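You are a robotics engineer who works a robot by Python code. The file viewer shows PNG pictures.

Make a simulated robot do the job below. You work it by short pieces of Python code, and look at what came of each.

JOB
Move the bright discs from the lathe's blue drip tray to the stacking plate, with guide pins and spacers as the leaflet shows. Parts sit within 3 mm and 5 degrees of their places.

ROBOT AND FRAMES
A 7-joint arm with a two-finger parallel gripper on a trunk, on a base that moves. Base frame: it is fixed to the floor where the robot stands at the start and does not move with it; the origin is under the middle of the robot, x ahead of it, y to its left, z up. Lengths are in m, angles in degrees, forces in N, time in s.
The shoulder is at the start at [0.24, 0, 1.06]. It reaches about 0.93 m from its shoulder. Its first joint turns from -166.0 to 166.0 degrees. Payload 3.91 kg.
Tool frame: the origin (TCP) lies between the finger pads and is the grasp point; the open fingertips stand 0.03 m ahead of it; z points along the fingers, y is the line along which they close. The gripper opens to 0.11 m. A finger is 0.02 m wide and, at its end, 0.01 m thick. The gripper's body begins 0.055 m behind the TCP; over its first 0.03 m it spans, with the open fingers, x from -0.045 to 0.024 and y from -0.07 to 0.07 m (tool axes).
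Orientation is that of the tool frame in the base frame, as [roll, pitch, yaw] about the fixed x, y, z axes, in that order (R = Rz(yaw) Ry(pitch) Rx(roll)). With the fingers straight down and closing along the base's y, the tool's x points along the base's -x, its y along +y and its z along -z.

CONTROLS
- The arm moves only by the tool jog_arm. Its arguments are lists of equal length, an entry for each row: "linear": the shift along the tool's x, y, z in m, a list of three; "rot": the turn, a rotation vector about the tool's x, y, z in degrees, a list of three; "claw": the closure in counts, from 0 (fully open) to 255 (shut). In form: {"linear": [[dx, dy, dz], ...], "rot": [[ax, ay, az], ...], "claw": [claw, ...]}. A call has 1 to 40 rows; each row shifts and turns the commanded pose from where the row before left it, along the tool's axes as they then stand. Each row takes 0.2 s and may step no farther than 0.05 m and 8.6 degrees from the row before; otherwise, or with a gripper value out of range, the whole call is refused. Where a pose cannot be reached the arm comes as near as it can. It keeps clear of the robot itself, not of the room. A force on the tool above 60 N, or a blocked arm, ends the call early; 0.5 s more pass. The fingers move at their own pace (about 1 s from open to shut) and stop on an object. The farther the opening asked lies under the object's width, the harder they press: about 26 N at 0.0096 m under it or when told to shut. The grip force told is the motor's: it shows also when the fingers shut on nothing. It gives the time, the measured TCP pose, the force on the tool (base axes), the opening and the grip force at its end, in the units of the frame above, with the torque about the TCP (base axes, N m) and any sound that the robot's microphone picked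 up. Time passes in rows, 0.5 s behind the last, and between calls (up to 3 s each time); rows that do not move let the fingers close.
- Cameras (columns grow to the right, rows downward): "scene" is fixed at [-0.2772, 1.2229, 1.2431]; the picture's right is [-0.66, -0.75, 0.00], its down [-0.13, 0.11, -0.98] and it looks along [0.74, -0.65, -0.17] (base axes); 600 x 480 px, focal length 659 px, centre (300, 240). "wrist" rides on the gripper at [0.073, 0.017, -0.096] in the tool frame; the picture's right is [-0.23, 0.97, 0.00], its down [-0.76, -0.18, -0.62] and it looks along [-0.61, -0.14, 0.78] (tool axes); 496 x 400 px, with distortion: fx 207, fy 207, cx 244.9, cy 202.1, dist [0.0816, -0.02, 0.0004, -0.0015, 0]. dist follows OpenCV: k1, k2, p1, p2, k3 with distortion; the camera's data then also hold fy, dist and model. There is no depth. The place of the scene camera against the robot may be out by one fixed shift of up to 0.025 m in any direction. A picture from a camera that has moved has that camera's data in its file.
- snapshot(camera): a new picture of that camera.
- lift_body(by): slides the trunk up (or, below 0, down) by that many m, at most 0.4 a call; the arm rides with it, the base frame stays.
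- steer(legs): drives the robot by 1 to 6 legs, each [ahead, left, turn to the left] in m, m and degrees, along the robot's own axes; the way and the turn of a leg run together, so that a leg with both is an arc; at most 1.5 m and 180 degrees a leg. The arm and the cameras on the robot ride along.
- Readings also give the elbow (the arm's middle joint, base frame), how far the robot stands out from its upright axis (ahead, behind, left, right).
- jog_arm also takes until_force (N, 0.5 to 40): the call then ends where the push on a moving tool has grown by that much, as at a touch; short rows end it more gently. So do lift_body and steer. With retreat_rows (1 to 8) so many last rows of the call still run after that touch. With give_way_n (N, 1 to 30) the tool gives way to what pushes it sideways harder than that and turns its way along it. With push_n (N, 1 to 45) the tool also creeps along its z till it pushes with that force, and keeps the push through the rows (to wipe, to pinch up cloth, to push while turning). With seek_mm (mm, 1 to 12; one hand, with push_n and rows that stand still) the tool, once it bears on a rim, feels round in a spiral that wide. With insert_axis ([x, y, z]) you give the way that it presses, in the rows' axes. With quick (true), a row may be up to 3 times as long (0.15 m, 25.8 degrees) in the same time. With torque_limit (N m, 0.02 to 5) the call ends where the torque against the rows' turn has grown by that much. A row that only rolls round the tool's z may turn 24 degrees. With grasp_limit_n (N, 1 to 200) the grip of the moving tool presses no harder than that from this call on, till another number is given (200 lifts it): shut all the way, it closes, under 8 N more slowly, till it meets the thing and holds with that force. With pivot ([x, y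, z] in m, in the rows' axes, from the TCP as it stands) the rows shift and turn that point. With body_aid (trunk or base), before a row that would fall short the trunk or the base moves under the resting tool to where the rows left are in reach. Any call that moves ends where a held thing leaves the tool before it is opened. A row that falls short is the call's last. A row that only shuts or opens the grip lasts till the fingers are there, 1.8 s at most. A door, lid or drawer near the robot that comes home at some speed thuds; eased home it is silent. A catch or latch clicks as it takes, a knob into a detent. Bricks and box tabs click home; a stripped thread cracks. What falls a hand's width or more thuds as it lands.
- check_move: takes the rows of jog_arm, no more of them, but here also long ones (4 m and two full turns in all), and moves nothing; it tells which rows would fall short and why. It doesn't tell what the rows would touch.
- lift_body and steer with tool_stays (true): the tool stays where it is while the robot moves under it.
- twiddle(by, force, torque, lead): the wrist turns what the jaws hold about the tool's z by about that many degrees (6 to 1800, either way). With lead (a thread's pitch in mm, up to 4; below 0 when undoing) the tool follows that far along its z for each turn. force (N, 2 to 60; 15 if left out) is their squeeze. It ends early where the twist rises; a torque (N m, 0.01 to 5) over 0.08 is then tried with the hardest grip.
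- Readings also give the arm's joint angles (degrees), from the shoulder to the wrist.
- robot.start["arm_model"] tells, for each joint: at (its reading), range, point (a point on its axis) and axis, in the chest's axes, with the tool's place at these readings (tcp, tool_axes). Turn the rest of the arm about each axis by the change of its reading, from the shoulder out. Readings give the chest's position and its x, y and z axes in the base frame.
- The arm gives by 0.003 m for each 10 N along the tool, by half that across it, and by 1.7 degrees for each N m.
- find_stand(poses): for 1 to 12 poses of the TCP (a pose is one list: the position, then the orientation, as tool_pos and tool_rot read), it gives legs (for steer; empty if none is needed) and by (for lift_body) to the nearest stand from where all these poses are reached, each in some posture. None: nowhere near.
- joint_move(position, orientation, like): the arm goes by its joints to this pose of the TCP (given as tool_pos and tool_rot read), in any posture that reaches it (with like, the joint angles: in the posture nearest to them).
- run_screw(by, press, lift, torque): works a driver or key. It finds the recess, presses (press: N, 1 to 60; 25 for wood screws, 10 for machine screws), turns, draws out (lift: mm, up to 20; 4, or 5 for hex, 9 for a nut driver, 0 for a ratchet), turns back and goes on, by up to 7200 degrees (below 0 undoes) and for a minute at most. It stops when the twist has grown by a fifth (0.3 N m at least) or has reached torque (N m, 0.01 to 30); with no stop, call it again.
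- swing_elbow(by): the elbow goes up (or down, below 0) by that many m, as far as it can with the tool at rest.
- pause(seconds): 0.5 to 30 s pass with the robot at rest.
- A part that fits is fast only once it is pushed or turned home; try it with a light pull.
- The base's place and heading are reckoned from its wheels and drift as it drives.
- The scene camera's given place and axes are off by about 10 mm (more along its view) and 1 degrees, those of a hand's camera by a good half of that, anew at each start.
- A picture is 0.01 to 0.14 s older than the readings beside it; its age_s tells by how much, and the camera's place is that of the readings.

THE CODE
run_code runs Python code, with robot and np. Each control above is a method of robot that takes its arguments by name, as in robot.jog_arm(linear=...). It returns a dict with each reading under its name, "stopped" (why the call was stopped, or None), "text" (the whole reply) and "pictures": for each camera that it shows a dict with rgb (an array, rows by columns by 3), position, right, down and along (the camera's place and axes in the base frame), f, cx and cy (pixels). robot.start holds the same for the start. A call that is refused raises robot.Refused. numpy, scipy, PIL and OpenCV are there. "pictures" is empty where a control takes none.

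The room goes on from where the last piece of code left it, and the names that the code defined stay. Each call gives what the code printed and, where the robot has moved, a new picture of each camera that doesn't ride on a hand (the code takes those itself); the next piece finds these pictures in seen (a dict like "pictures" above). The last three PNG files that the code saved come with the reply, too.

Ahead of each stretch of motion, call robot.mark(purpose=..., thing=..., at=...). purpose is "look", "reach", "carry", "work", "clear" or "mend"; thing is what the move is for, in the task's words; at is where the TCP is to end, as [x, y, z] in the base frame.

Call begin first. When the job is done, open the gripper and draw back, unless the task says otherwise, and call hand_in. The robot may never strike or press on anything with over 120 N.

Request:
begin()

```text
The code runs in /workdir/runs/start0.
t: 0.0
tool_pos: [0.4812, 0.0723, 1.167]
tool_rot: [-180.0, 0.1, 180.0]
wrist_force: [0.8, -0.2, 0.7]
wrist_torque: [0.01, -0.03, 0.01]
grip_width: 0.1101
gripper_force: 0.0
joint angles: [50.6, 107.9, -41.0, 123.9, -43.7, 115.2, -87.6]
elbow: [0.4703, -0.2436, 1.1959]
trunk travel left (down, up): [-0.575, 0.107]
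robot x, y, heading: [0.0009, -0.0013, 0.1]
stands out: [0.552, 0.34, 0.34, 0.34]
chest position: [0.1393, -0.0007, 1.0592]
chest axes: [[1.0, 0.0, 0.0], [0.0, 1.0, 0.0], [0.0, 0.0, 1.0]]
at 0 s; pictures: scene
```

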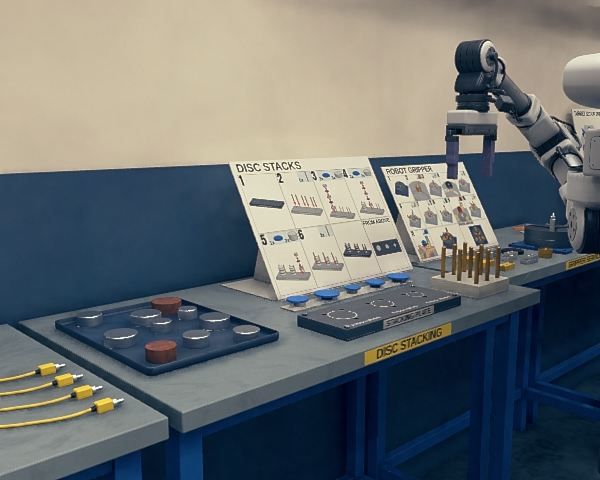

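```python
from PIL import Image
import cv2, json
print({k:(v if k not in('pictures','text') else '') for k,v in robot.start.items()})
s=robot.snapshot(camera='scene')
w=robot.snapshot(camera='wrist')
print(s['text']); print(w['text'])
S=s['pictures']['scene'];W=w['pictures']['wrist']
print({k:v for k,v in S.items() if k!='rgb'})
print({k:v for k,v in W.items() if k!='rgb'})
def sv(img,name,box=None,k=3):
    im=Image.fromarray(img)
    if box: im=im.crop(box)
    im=im.resize((int(im.width*k),int(im.height*k)),Image.BICUBIC); im.save(name)
sv(S['rgb'],'a.png',(220,145,430,315),6)
sv(S['rgb'],'b.png',(270,230,530,350),5)
sv(W['rgb'],'c.png',None,2.5)
```

```text
{'stopped': None, 'text': '', 't': 0.0, 'tool_pos': [0.4812, 0.0723, 1.167], 'tool_rot': [-180.0, 0.1, 180.0], 'wrist_force': [0.8, -0.2, 0.7], 'wrist_torque': [0.01, -0.03, 0.01], 'grip_width': 0.1101, 'gripper_force': 0.0, 'joint angles': [50.6, 107.9, -41.0, 123.9, -43.7, 115.2, -87.6], 'elbow': [0.4703, -0.2436, 1.1959], 'trunk travel left (down, up)': [-0.575, 0.107], 'robot x, y, heading': [0.0009, -0.0013, 0.1], 'stands out': [0.552, 0.34, 0.34, 0.34], 'chest position': [0.1393, -0.0007, 1.0592], 'chest axes': [[1.0, 0.0, 0.0], [0.0, 1.0, 0.0], [0.0, 0.0, 1.0]], 'pictures': '', 'arm_model': {'at': [50.57, 107.89, -40.96, 123.88, -43.69, 115.16, -87.58], 'range': [[-164.0, 164.0], [-66.0, 124.0], [-147.0, 147.0], [2.0, 147.0], [-164.0, 164.0], [-115.0, 115.0], [-172.0, 172.0]], 'point': [[0.1, 0.0, 0.1], [0.1, 0.0, 0.0], [0.1653, -0.0794, 0.0332], [0.3303, -0.2436, 0.1359], [0.3505, -0.1493, 0.2081], [0.341, 0.0721, 0.3122], [0.3412, 0.0721, 0.2422]], 'axis': [[0.0, 0.0, -1.0], [-0.7724, -0.6351, 0.0], [0.6044, -0.7351, 0.3071], [-0.7112, -0.3241, 0.6238], [-0.0388, 0.9042, 0.4254], [-0.9991, -0.0421, -0.0017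], [0.0017, 0.0003, -1.0]], 'slides': [False, False, False, False, False, False, False], 'tcp': [0.3414, 0.0721, 0.1072], 'tool_axes': [[-1.0, 0.0001, -0.0017], [0.0001, 1.0, 0.0003], [0.0017, 0.0003, -1.0]]}}
taken
taken
{'position': array([-0.2772,  1.2229,  1.2431]), 'right': array([-0.6641, -0.7476,  0.    ]), 'down': array([-0.1291,  0.1147, -0.985 ]), 'along': array([ 0.7364, -0.6542, -0.1726]), 'f': 659.4, 'cx': 300.0, 'cy': 240.0, 'age_s': 0.096}
{'position': array([0.4077, 0.089 , 1.2646]), 'right': array([0.2281, 0.9736, 0.0014]), 'down': array([ 0.7603, -0.1791,  0.6244]), 'along': array([ 0.6081, -0.1414, -0.7812]), 'f': 207.0, 'cx': 244.9, 'cy': 202.1, 'fy': 207.0, 'dist': array([ 0.0816, -0.02  ,  0.0004, -0.0015,  0.    ]), 'model': 'radial', 'age_s': 0.092}
at 0 s; pictures: a.png, b.png, c.png
```

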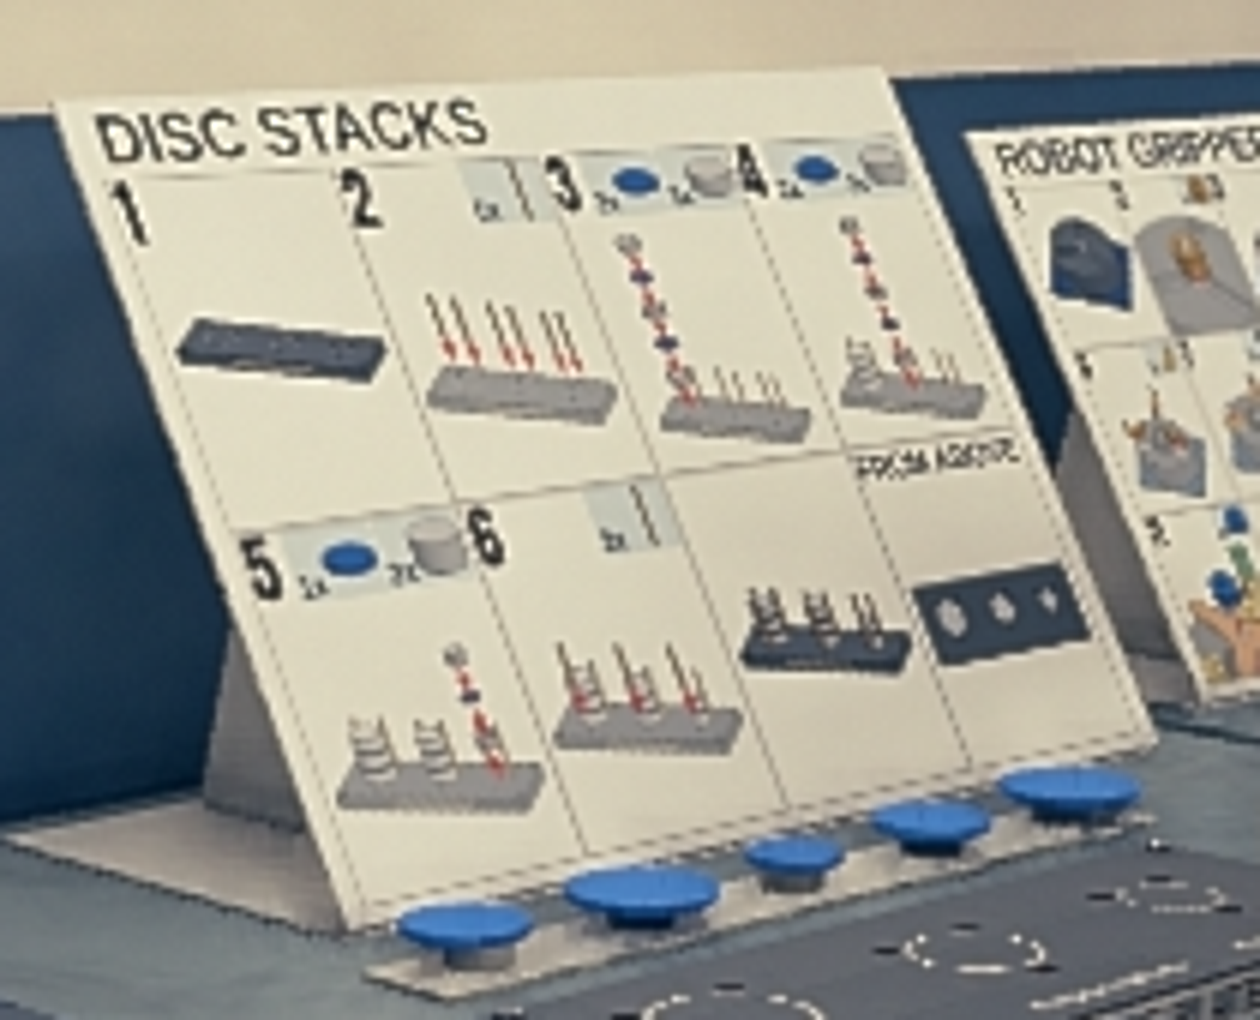

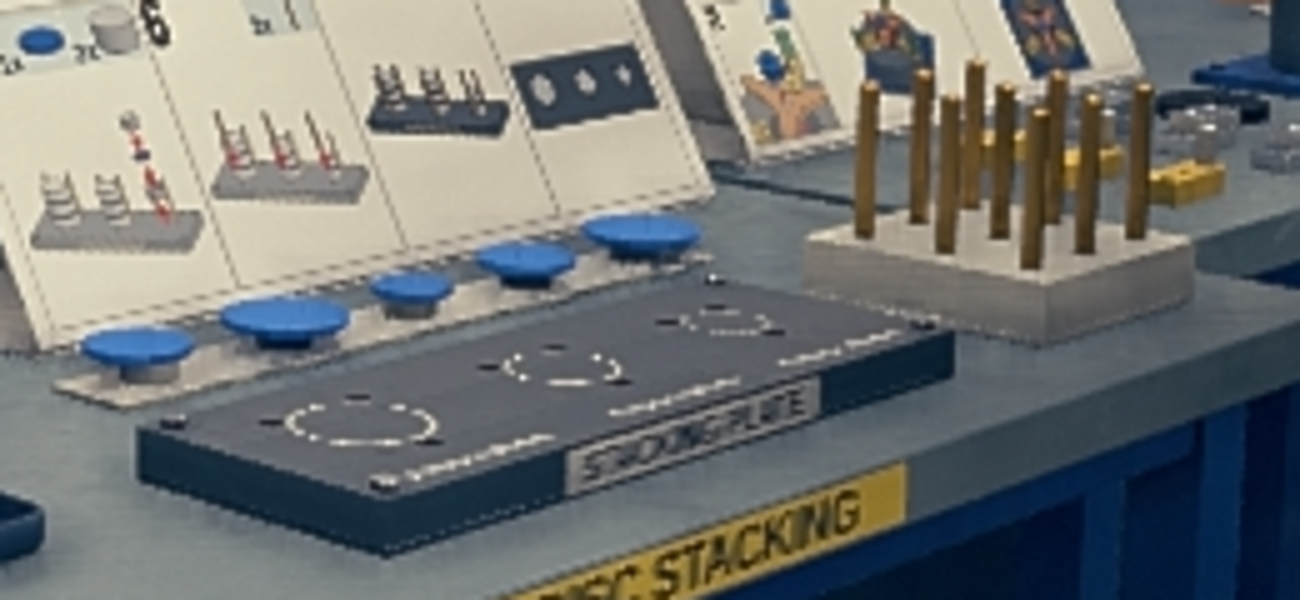

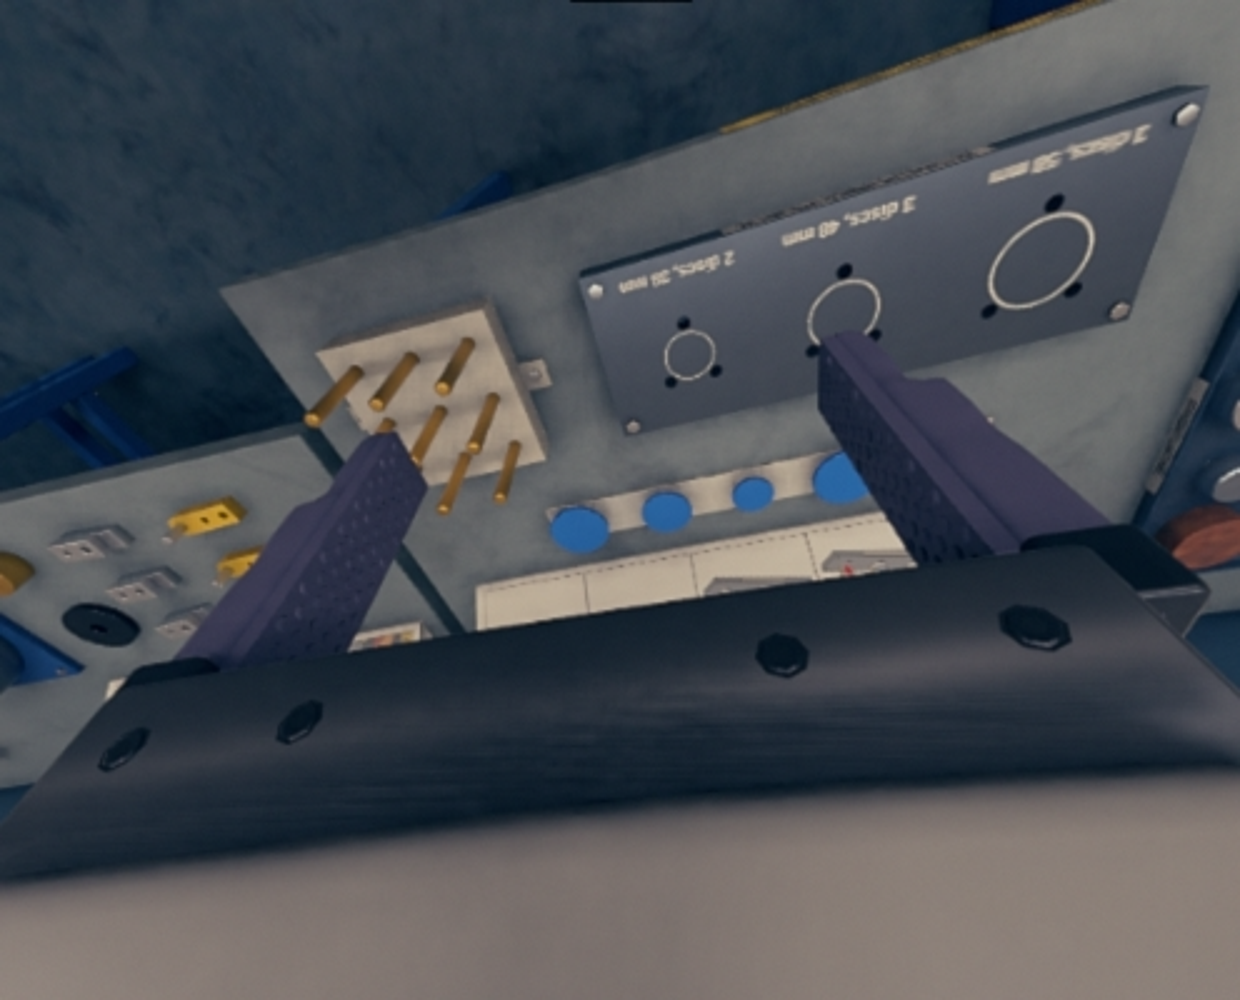

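```python
def snap(cam,n=6):
    ims=[]
    for i in range(n):
        r=robot.snapshot(camera=cam); p=r['pictures'][cam]; ims.append(p['rgb'].astype(np.float32))
    p=dict(p); p['f32']=np.mean(ims,0); p['rgb']=np.clip(p['f32']+.5,0,255).astype(np.uint8); p['sd']=np.std(ims,0).mean()
    return p
S0=snap('scene',16);W0=snap('wrist',16)
print(S0['sd'],W0['sd'])
print(s.keys())
def sv(img,name,box=None,k=3,rot=0,gam=1.0):
    if gam!=1: img=(255*(img/255.)**gam).astype(np.uint8)
    im=Image.fromarray(img)
    if box: im=im.crop(box)
    im=im.resize((int(im.width*k),int(im.height*k)),Image.LANCZOS)
    if rot: im=im.rotate(rot,expand=True)
    im.save(name)
sv(S0['rgb'],'a.png',(220,145,430,315),7)
sv(S0['rgb'],'b.png',(40,280,300,390),6,gam=.8)
sv(W0['rgb'],'c.png',(220,20,496,240),5.5,rot=180)
```

```text
0.74475116 4.380717
dict_keys(['stopped', 'text', 'taken', 'pictures'])
at 0 s; pictures: a.png, b.png, c.png
```

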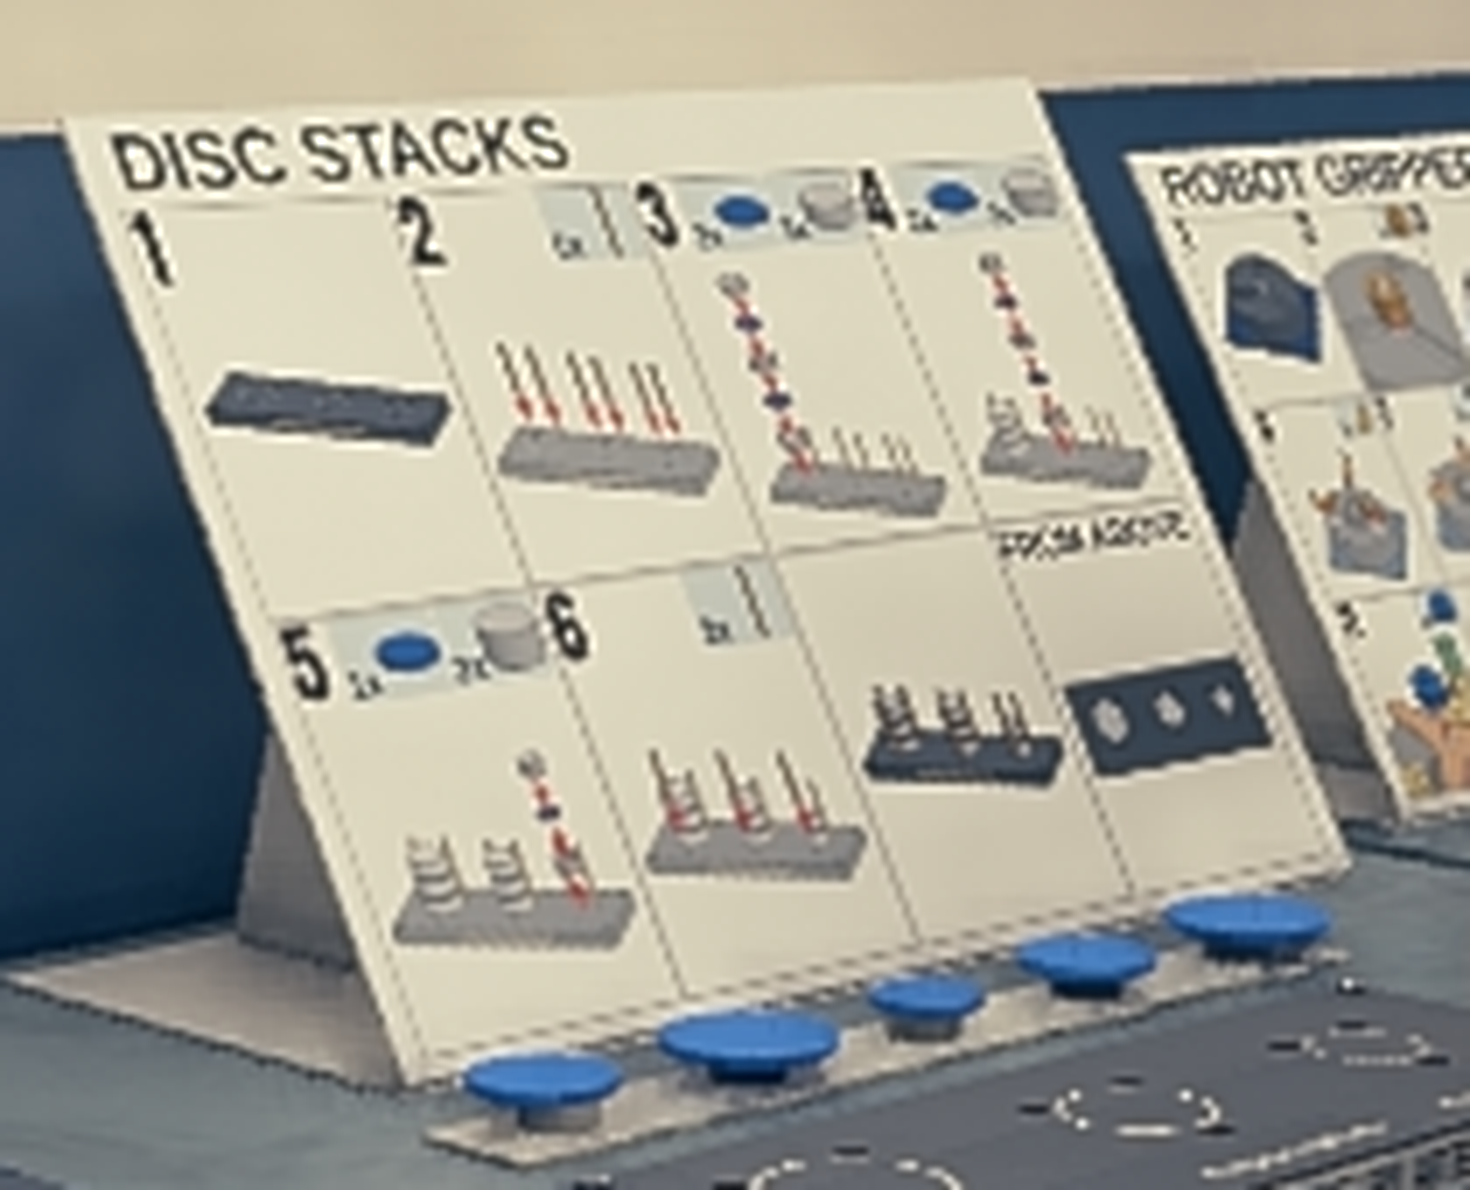

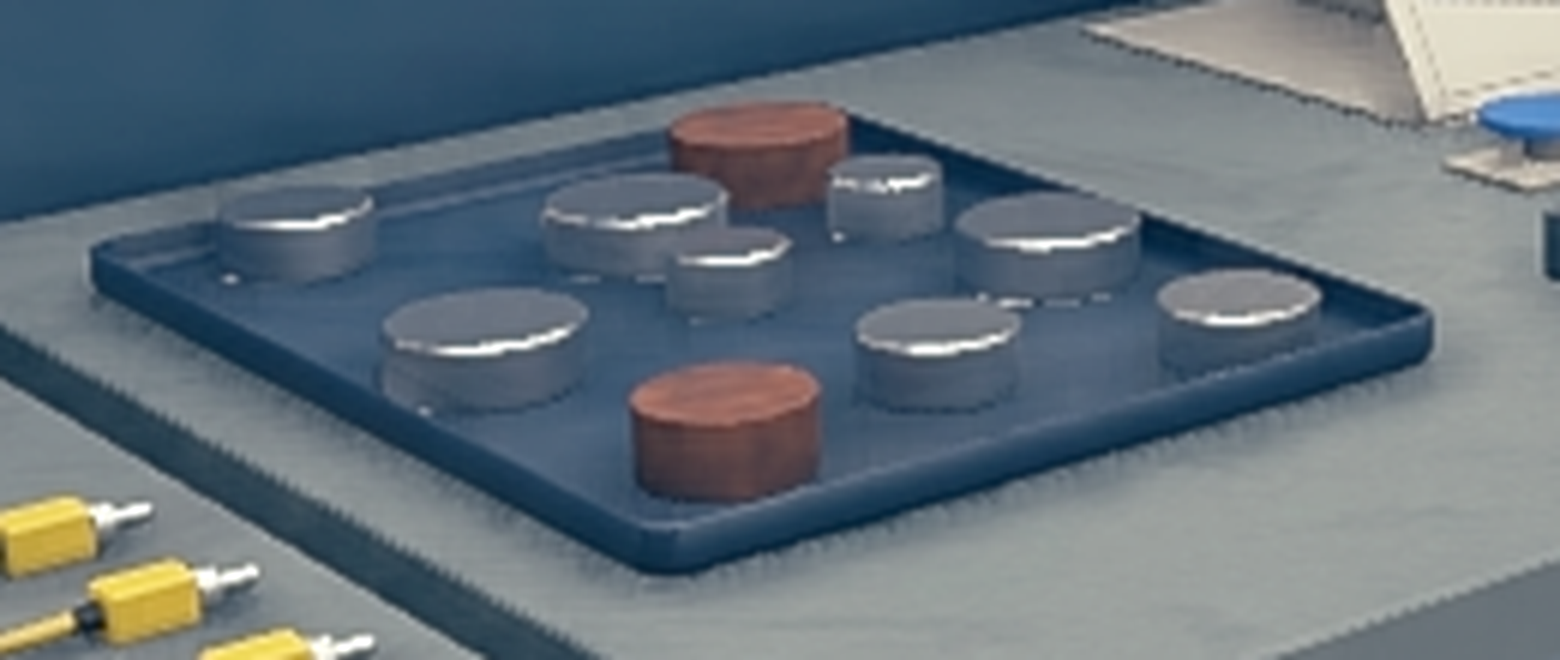

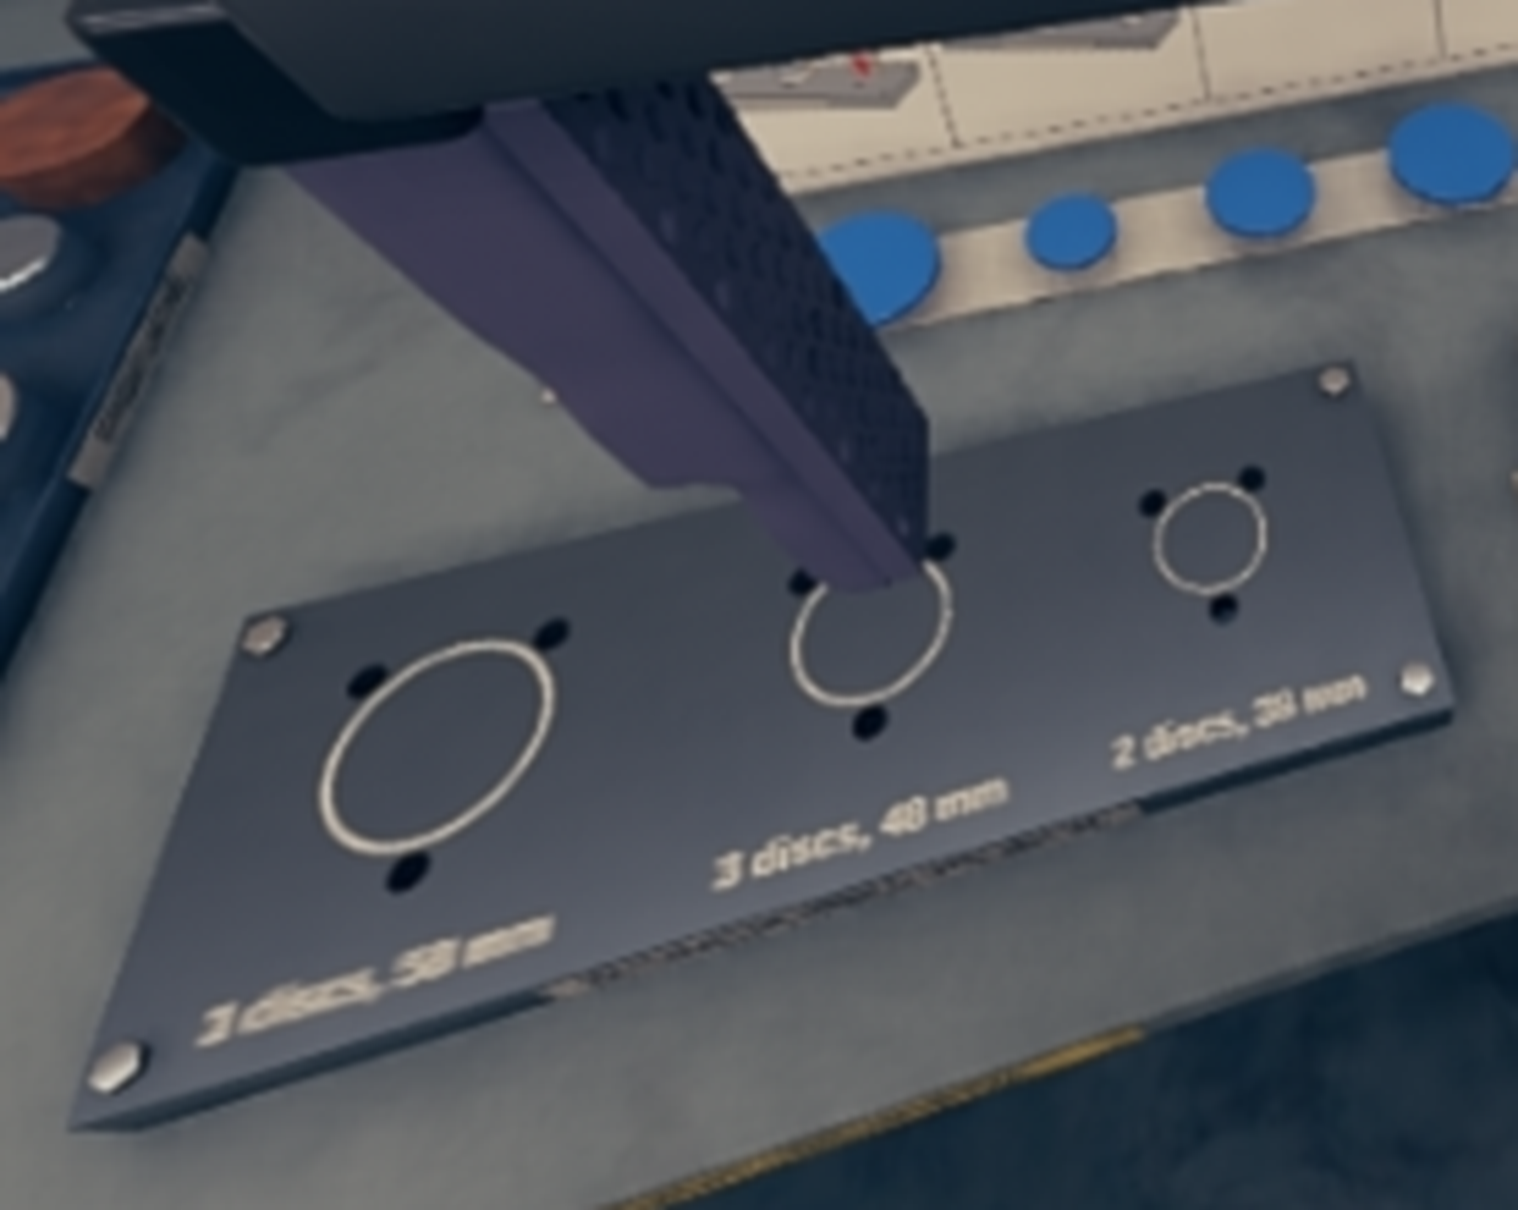

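```python
from PIL import ImageDraw
def svg(img,name,box,k,pts=None,gam=1.0,step=10):
    if gam!=1: img=(255*(img/255.)**gam).astype(np.uint8)
    im=Image.fromarray(img).crop(box); im=im.resize((int(im.width*k),int(im.height*k)),Image.LANCZOS)
    d=ImageDraw.Draw(im)
    for x in range((box[0]//step+1)*step,box[2],step):
        X=(x+.5-box[0])*k; d.line([(X,0),(X,8)],fill=(255,255,0)); d.text((X+2,8),str(x),fill=(255,255,0))
    for y in range((box[1]//step+1)*step,box[3],step):
        Y=(y+.5-box[1])*k; d.line([(0,Y),(8,Y)],fill=(255,255,0)); d.text((10,Y-5),str(y),fill=(255,255,0))
    if pts is not None:
        for p in pts:
            X=(p[0]+.5-box[0])*k;Y=(p[1]+.5-box[1])*k
            d.line([(X-4,Y),(X+4,Y)],fill=(255,0,0));d.line([(X,Y-4),(X,Y+4)],fill=(255,0,0))
    im.save(name)
svg(S0['rgb'],'a.png',(420,235,520,305),12)
svg(W0['rgb'],'b.png',(110,110,240,220),10)
svg(S0['rgb'],'c.png',(275,265,475,345),8)
```

```text
at 0 s; pictures: a.png, b.png, c.png
```

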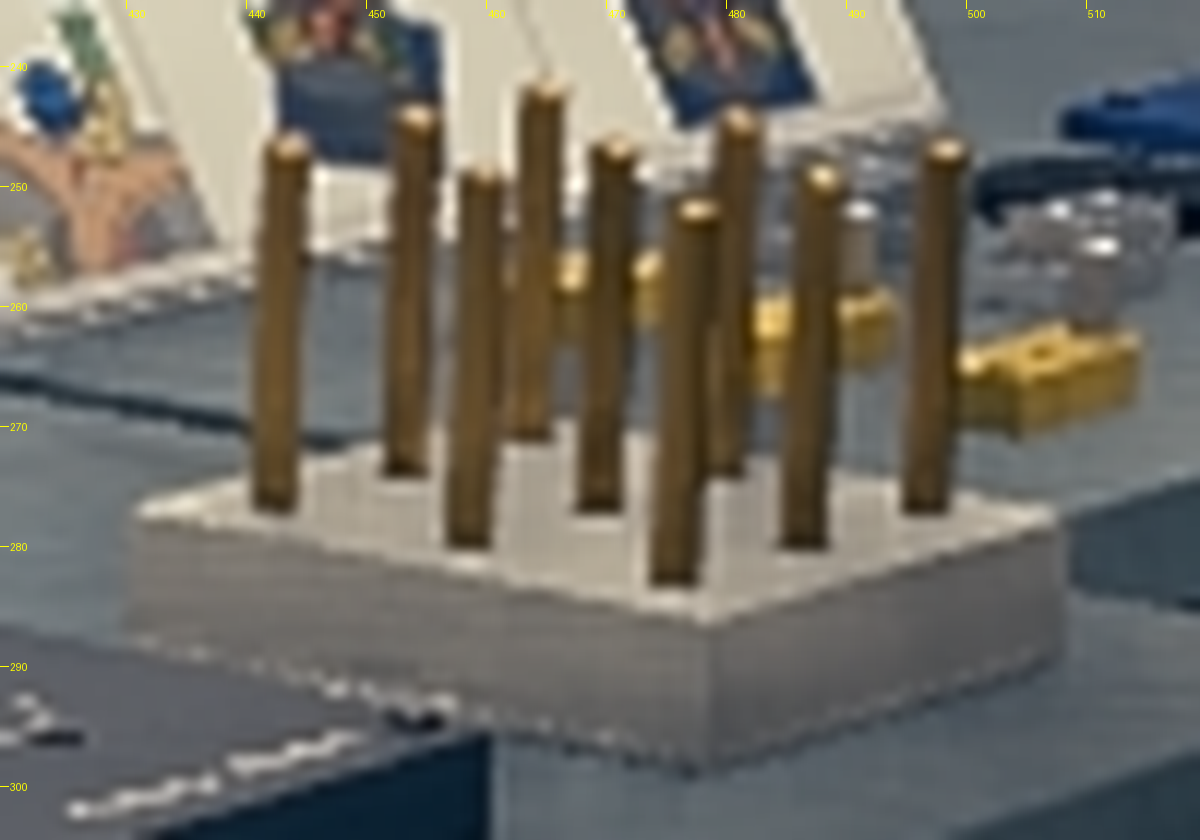

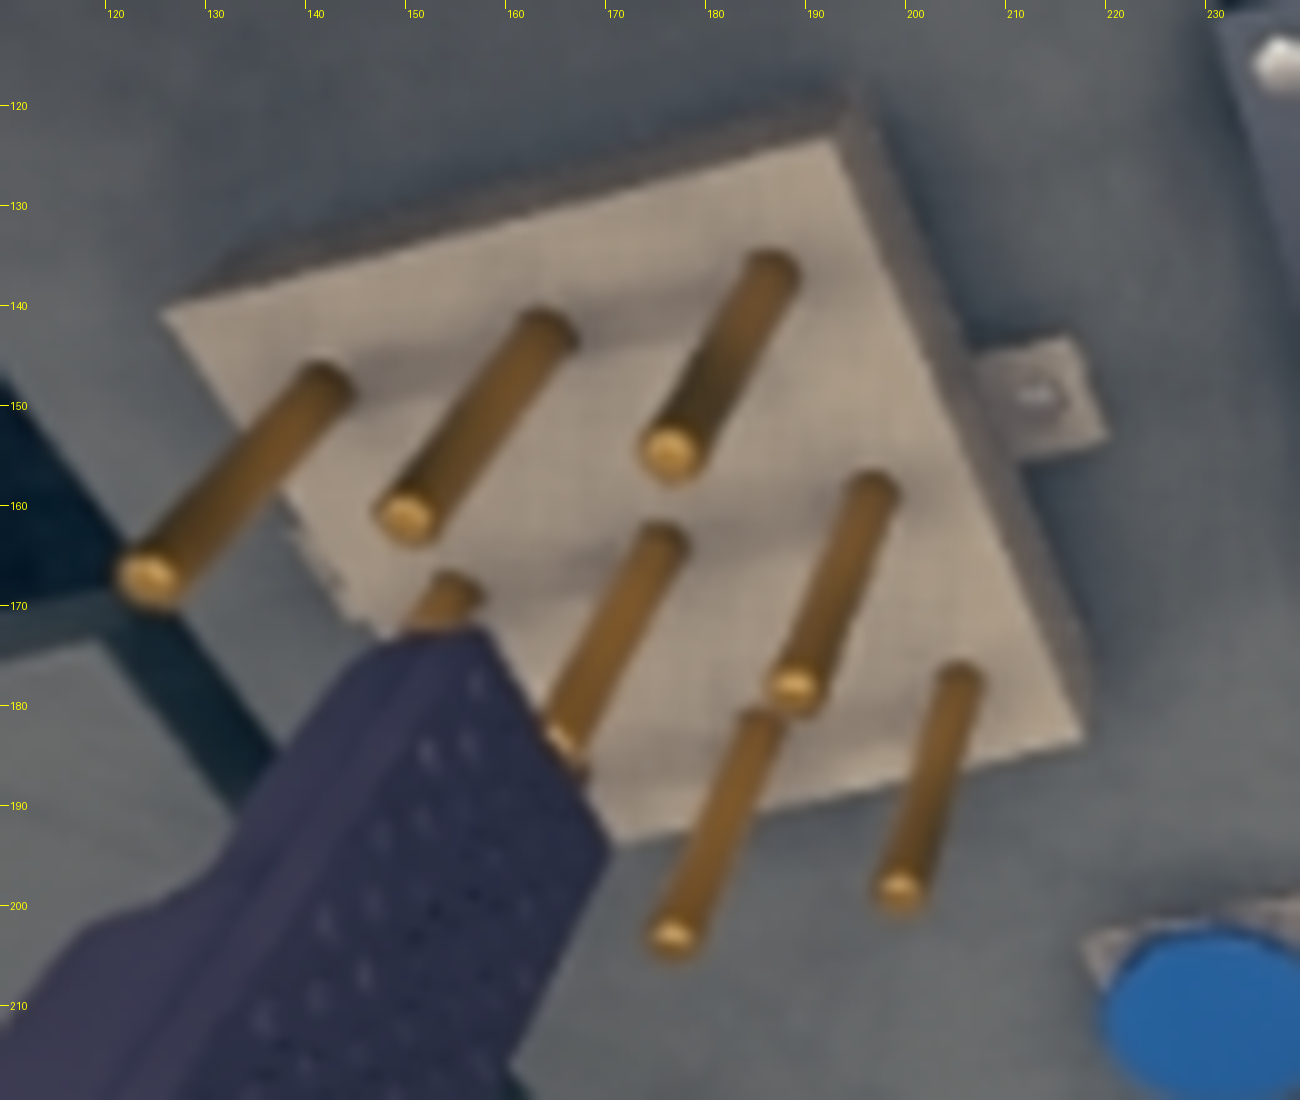

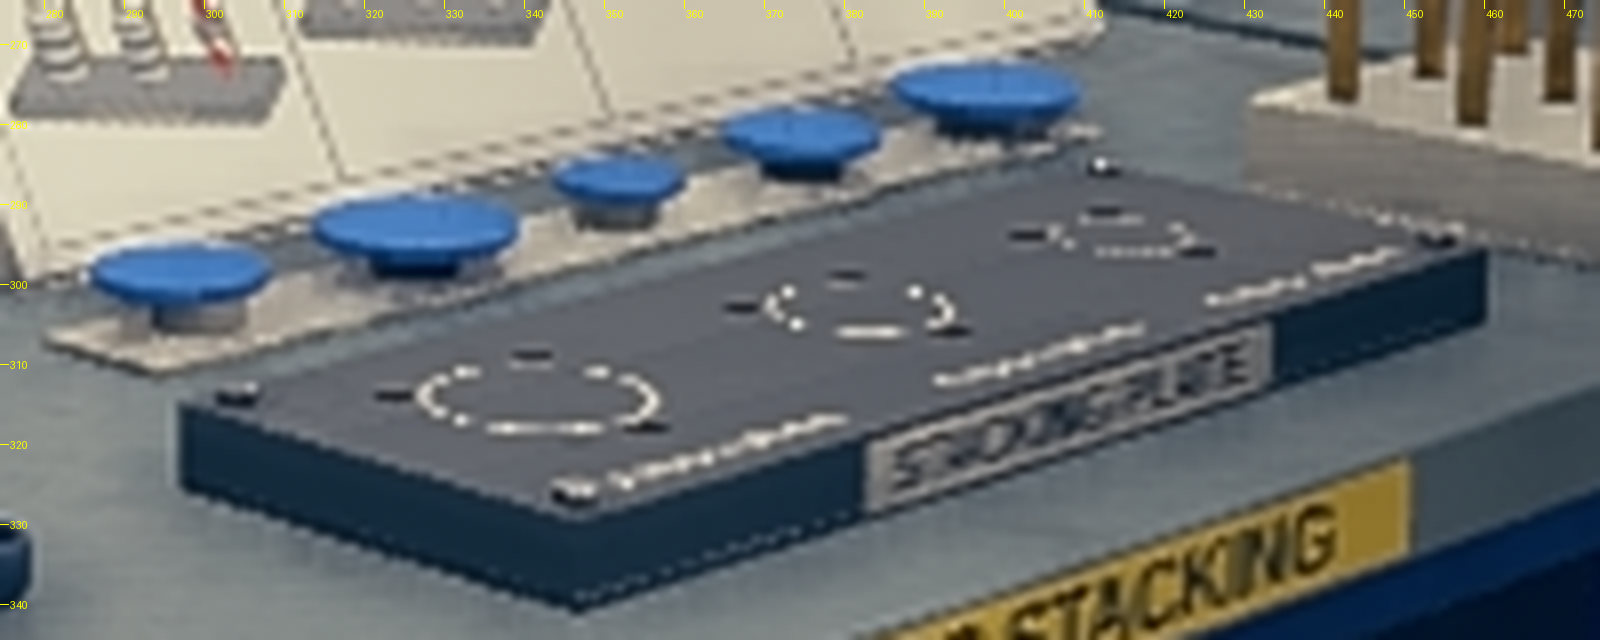

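```python
from scipy.spatial.transform import Rotation as Rot
from scipy.optimize import least_squares
from scipy import ndimage as ndi
np.set_printoptions(precision=4,suppress=True,linewidth=160)
def camR(p):
    R=np.array([p['right'],p['down'],p['along']]).T
    u,_,vt=np.linalg.svd(R); return u@vt
def K(p): return np.array([[p['f'],0,p['cx']],[0,p.get('fy',p['f']),p['cy']],[0,0,1.]])
def proj(p,X,pose=None):
    R,t=pose if pose is not None else (camR(p),np.array(p['position']))
    X=np.atleast_2d(X); c=(X-t)@R
    x=c[:,0]/c[:,2];y=c[:,1]/c[:,2]
    if 'dist' in p:
        k1,k2,p1,p2,k3=p['dist'];r2=x*x+y*y;g=1+k1*r2+k2*r2*r2+k3*r2**3
        x,y=x*g+2*p1*x*y+p2*(r2+2*x*x),y*g+p1*(r2+2*y*y)+2*p2*x*y
    return np.stack([p['f']*x+p['cx'],p.get('fy',p['f'])*y+p['cy']],1)
def ray(p,uv,pose=None):
    R,t=pose if pose is not None else (camR(p),np.array(p['position']))
    uv=np.atleast_2d(np.array(uv,float))
    xd=(uv[:,0]-p['cx'])/p['f'];yd=(uv[:,1]-p['cy'])/p.get('fy',p['f'])
    x,y=xd.copy(),yd.copy()
    if 'dist' in p:
        k1,k2,p1,p2,k3=p['dist']
        for i in range(30):
            r2=x*x+y*y;g=1+k1*r2+k2*r2*r2+k3*r2**3
            x,y=(xd-2*p1*x*y-p2*(r2+2*x*x))/g,(yd-p1*(r2+2*y*y)-2*p2*x*y)/g
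    d=np.stack([x,y,np.ones_like(x)],1)@R.T
    return t,d/np.linalg.norm(d,axis=1)[:,None]
def onz(p,uv,z,pose=None):
    t,d=ray(p,uv,pose); return t+d*((z-t[2])/d[:,2])[:,None]
def tri(obs):
    A=np.zeros((3,3));b=np.zeros(3);L=[]
    for o in obs:
        t,d=ray(*o);d=d[0];M=np.eye(3)-np.outer(d,d);A+=M;b+=M@t;L.append((t,M))
    X=np.linalg.solve(A,b); return X,[round(1000*np.linalg.norm(M@(X-t)),1) for t,M in L]
def darkc(img,uv,r=5):
    g=img.astype(float).mean(2);u,v=uv
    for it in range(3):
        x0,y0=int(round(u)),int(round(v));P=g[y0-r:y0+r+1,x0-r:x0+r+1]
        bg=np.median(P); lo=P.min(); w=np.clip((bg-P)/(bg-lo)-.25,0,.5)
        lab,n=ndi.label(w>0); l=lab[np.unravel_index(P.argmin(),P.shape)]; w=w*(lab==l)
        yy,xx=np.mgrid[-r:r+1,-r:r+1];u=x0+(w*xx).sum()/w.sum();v=y0+(w*yy).sum()/w.sum()
    return np.array([u,v])
# holes: L=58 (y+), M, S ; f front, l rear-left(y+), r rear-right
hw={'Lf':(422,81),'Ll':(429,115.5),'Lr':(395.5,124.3),'Mf':(337.6,108),'Ml':(350,134),'Mr':(325,140.3),'Sf':(273,129),'Sl':(286,148),'Sr':(268,152.5)}
hw={k:darkc(W0['f32'],v) for k,v in hw.items()}
c8=lambda x,y:(275+x/8-.5,265+y/8-.5)
hs={'Lf':c8(646,427),'Ll':c8(394,396),'Lr':c8(533,355),'Mf':c8(953,331),'Ml':c8(742,307),'Mr':c8(846,275),'Sf':c8(1198,252),'Sl':c8(1028,236),'Sr':c8(1104,212)}
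for k in hw: print(k,hw[k],*tri([(W0,hw[k]),(S0,hs[k])]))
a12=lambda x,y:(420+x/12-.5,235+y/12-.5); b10=lambda x,y:(110+x/10-.5,110+y/10-.5)
# pins (row from front 0..2, column from left(y+) 0..2)
ptw={(0,0):b10(671,452),(0,1):b10(407,516),(0,2):b10(149,577),(1,0):b10(795,686),(2,0):b10(900,888),(2,1):b10(675,935)}
pts={(0,0):a12(696,205),(0,1):a12(822,173),(0,2):a12(945,148),(1,0):a12(483,172),(2,0):a12(288,143),(2,1):a12(416,113),(1,1):a12(613,146),(1,2):a12(740,115),(2,2):a12(542,88)}
pbw={(0,0):b10(772,275),(0,1):b10(547,335),(0,2):b10(326,387),(1,0):b10(873,494),(1,1):b10(663,545),(1,2):b10(455,594),(2,0):b10(960,682),(2,1):b10(762,726)}
pbs={(0,0):a12(673,583),(0,1):a12(803,546),(0,2):a12(925,511),(1,0):a12(468,545),(1,1):a12(599,510),(1,2):a12(723,474),(2,0):a12(274,510),(2,1):a12(404,473),(2,2):a12(529,438)}
for k in ptw: print('top',k,*tri([(W0,ptw[k]),(S0,pts[k])]))
for k in pbw: print('base',k,*tri([(W0,pbw[k]),(S0,pbs[k])]))
svg(W0['rgb'],'a.png',(300,100,496,240),7,gam=.6)
svg(W0['rgb'],'b.png',(50,160,200,280),8,gam=.6)
svg(S0['rgb'],'c.png',(430,90,520,190),10,gam=.8)
```

```text
Lf [421.2756  80.9448] [0.5411 0.3487 0.8812] [np.float64(7.9), np.float64(7.9)]
Ll [428.7921 115.5493] [0.6003 0.3757 0.881 ] [np.float64(6.8), np.float64(6.8)]
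Lr [395.2277 124.0038] [0.6025 0.3252 0.8809] [np.float64(7.6), np.float64(7.6)]
Mf [337.3696 108.1189] [0.5505 0.226  0.8801] [np.float64(8.5), np.float64(8.5)]
Ml [349.7746 133.4281] [0.6012 0.2503 0.8799] [np.float64(7.9), np.float64(7.9)]
Mr [326.1533 140.7179] [0.604  0.2079 0.8808] [np.float64(7.3), np.float64(7.3)]
Sf [273.0755 129.1046] [0.5599 0.1139 0.8797] [np.float64(9.0), np.float64(9.0)]
Sl [285.9403 147.986 ] [0.6028 0.1332 0.8784] [np.float64(8.7), np.float64(8.7)]
Sr [267.8496 152.458 ] [0.6045 0.0974 0.8786] [np.float64(9.5), np.float64(9.5)]
top (0, 0) [ 0.5352 -0.0434  0.9615] [np.float64(9.8), np.float64(9.8)]
top (0, 1) [ 0.5361 -0.0873  0.9626] [np.float64(10.1), np.float64(10.1)]
top (0, 2) [ 0.537  -0.1315  0.9627] [np.float64(10.2), np.float64(10.2)]
top (1, 0) [ 0.5815 -0.0428  0.96  ] [np.float64(10.4), np.float64(10.4)]
top (2, 0) [ 0.628  -0.0429  0.9583] [np.float64(9.7), np.float64(9.7)]
top (2, 1) [ 0.6285 -0.0869  0.9593] [np.float64(10.3), np.float64(10.3)]
base (0, 0) [ 0.5355 -0.0428  0.8892] [np.float64(10.1), np.float64(10.1)]
base (0, 1) [ 0.5366 -0.0875  0.8896] [np.float64(9.8), np.float64(9.8)]
base (0, 2) [ 0.5371 -0.1313  0.8903] [np.float64(10.1), np.float64(10.1)]
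base (1, 0) [ 0.5816 -0.0425  0.8874] [np.float64(9.9), np.float64(9.9)]
base (1, 1) [ 0.5825 -0.0873  0.8878] [np.float64(9.8), np.float64(9.8)]
base (1, 2) [ 0.5833 -0.1318  0.8887] [np.float64(10.0), np.float64(10.0)]
base (2, 0) [ 0.6277 -0.0423  0.8855] [np.float64(9.4), np.float64(9.4)]
base (2, 1) [ 0.6283 -0.0868  0.8866] [np.float64(9.7), np.float64(9.7)]
at 0 s; pictures: a.png, b.png, c.png
```

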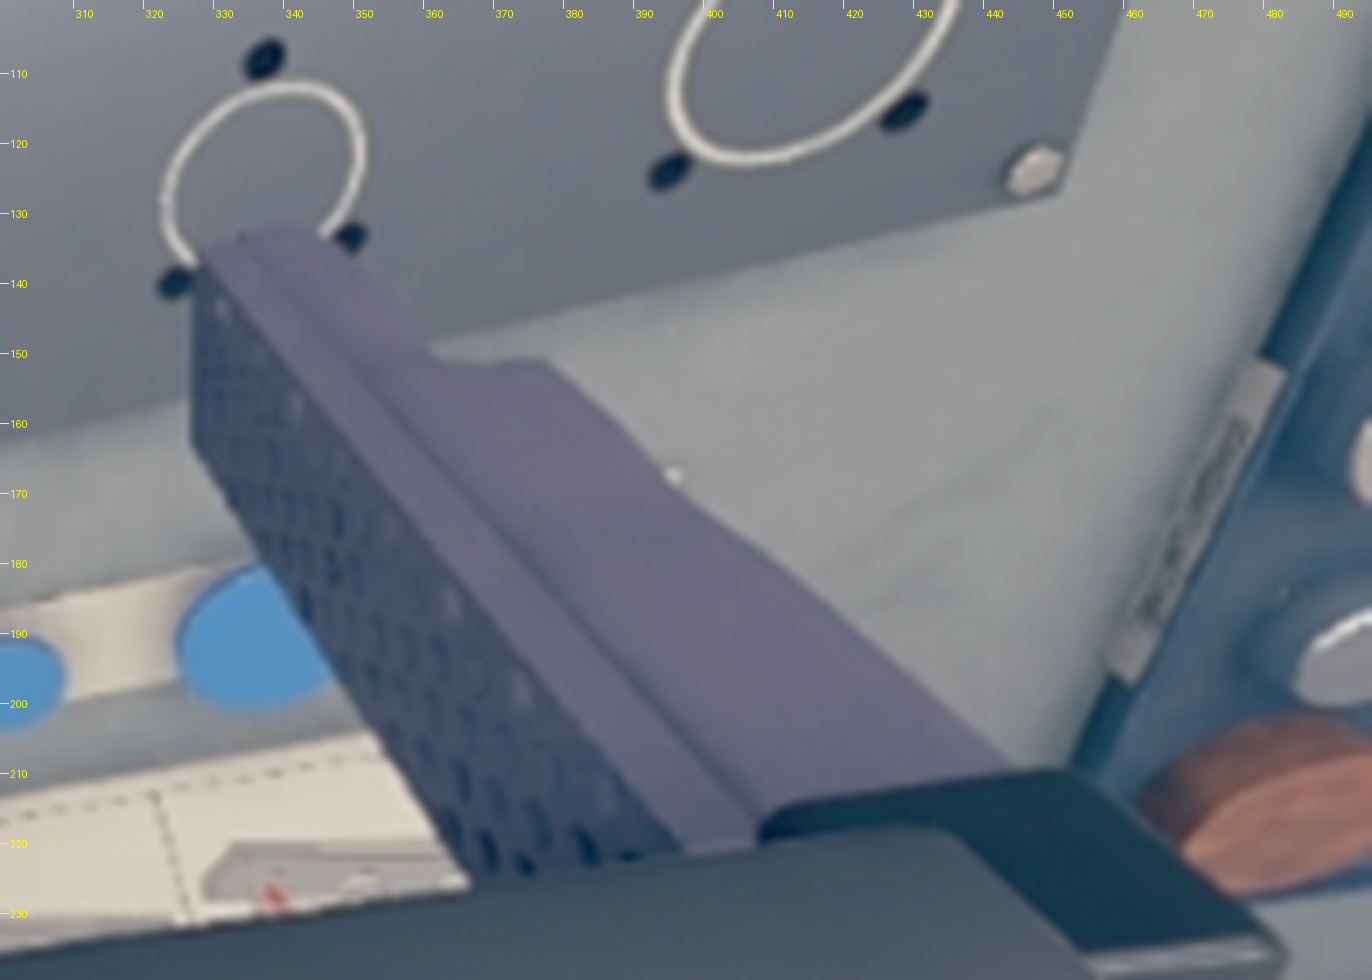

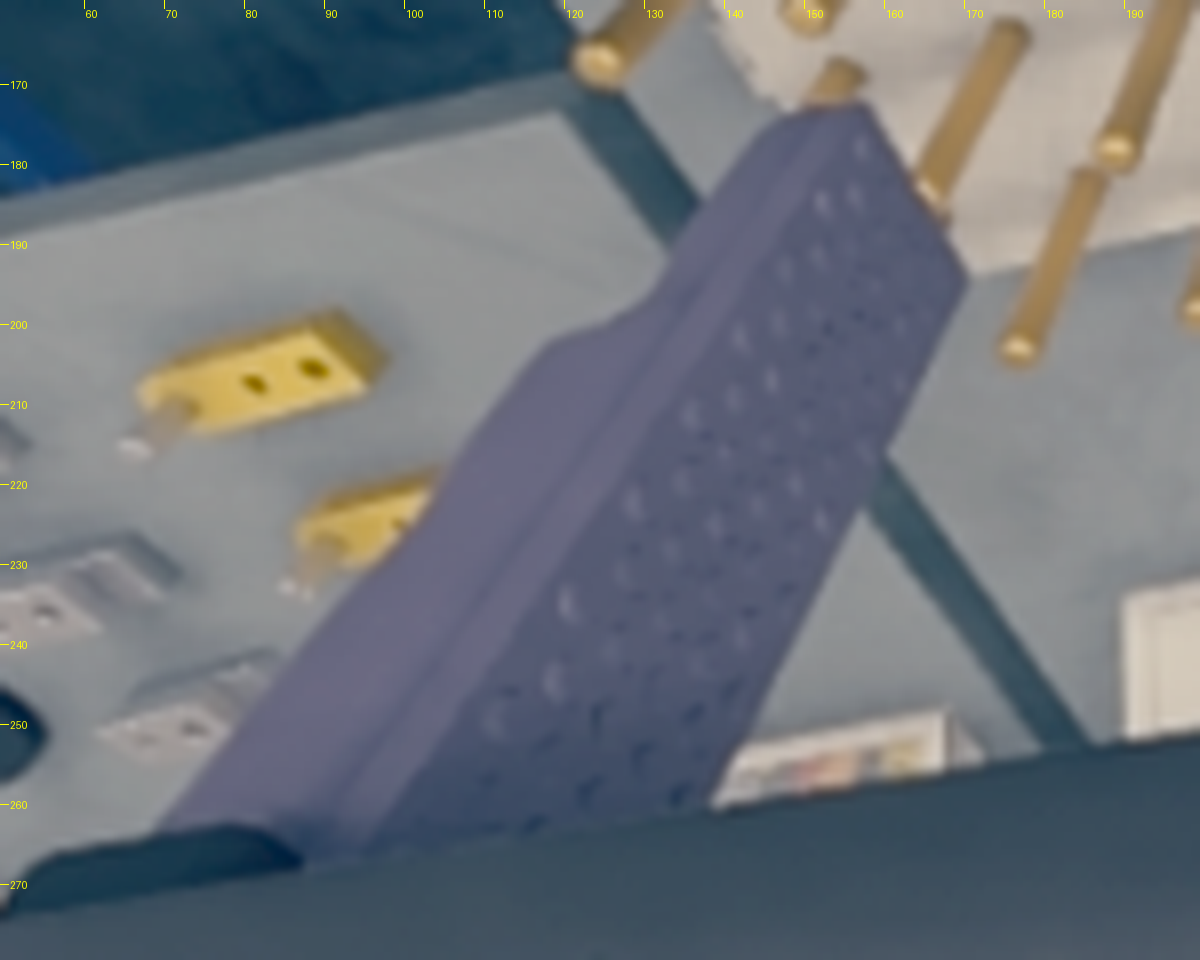

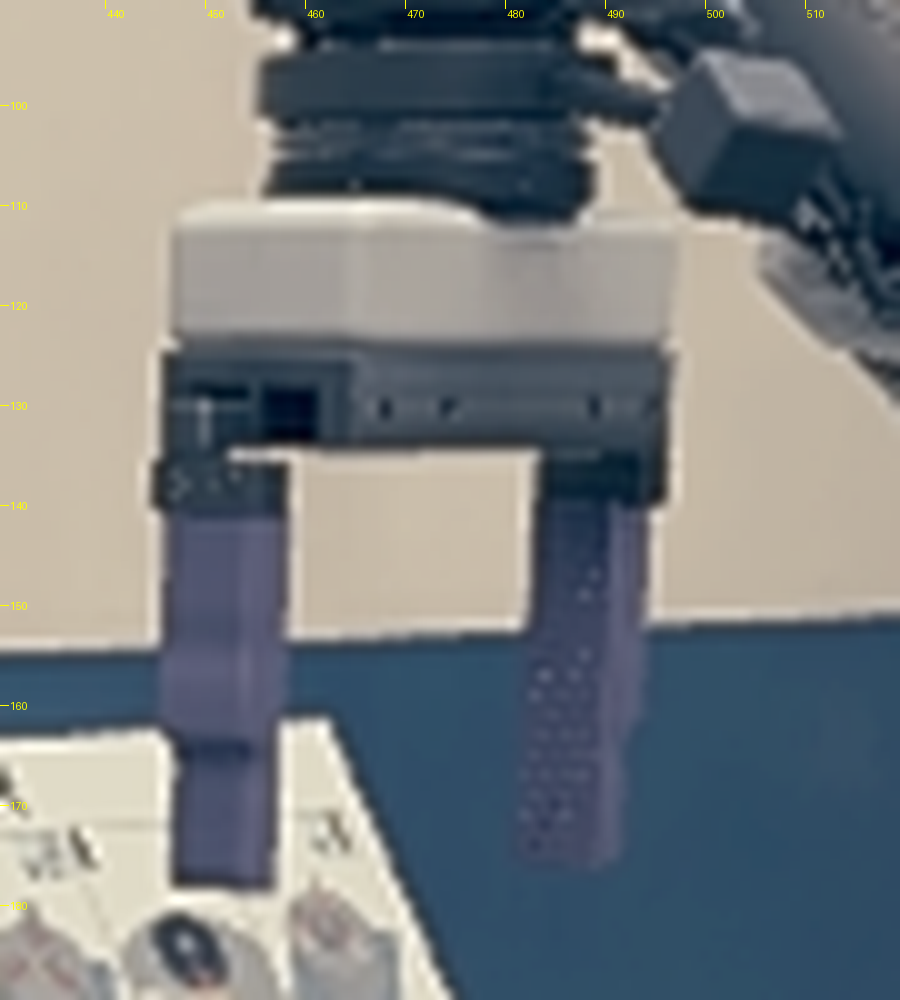

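```python
def Rrpy(r): return Rot.from_euler('xyz',r,degrees=True).as_matrix()
st=robot.start
T0=(Rrpy(st['tool_rot']),np.array(st['tool_pos']))
# nominal camera in tool
Rc_nom=T0[0].T@camR(W0); tc_nom=T0[0].T@(W0['position']-T0[1])
print(Rc_nom,tc_nom)
for y in (.055,-.055):
  for x in (.01,-.01):
    X=T0[0]@np.array([x,y,.03])+T0[1]; print(x,y,proj(W0,X),proj(S0,X))
am=st['arm_model']; print(np.array(am['tool_axes']), T0[0])
```

```text
[[-0.2282 -0.7614 -0.6068]
 [ 0.9736 -0.1791 -0.1414]
 [-0.001  -0.623   0.7822]] [ 0.0733  0.0167 -0.0977]
0.01 0.055 [[326.5326 141.6207]] [[465.0891 179.6578]]
-0.01 0.055 [[325.9999 168.9058]] [[456.4881 179.0148]]
0.01 -0.055 [[166.4688 175.9554]] [[496.2701 176.7312]]
-0.01 -0.055 [[178.6451 197.8319]] [[487.7855 176.1533]]
[[-1.      0.0001 -0.0017]
 [ 0.0001  1.      0.0003]
 [ 0.0017  0.0003 -1.    ]] [[-1.      0.      0.0017]
 [ 0.      1.     -0.    ]
 [-0.0017 -0.     -1.    ]]
at 0 s; pictures: none, as the robot has not moved
```

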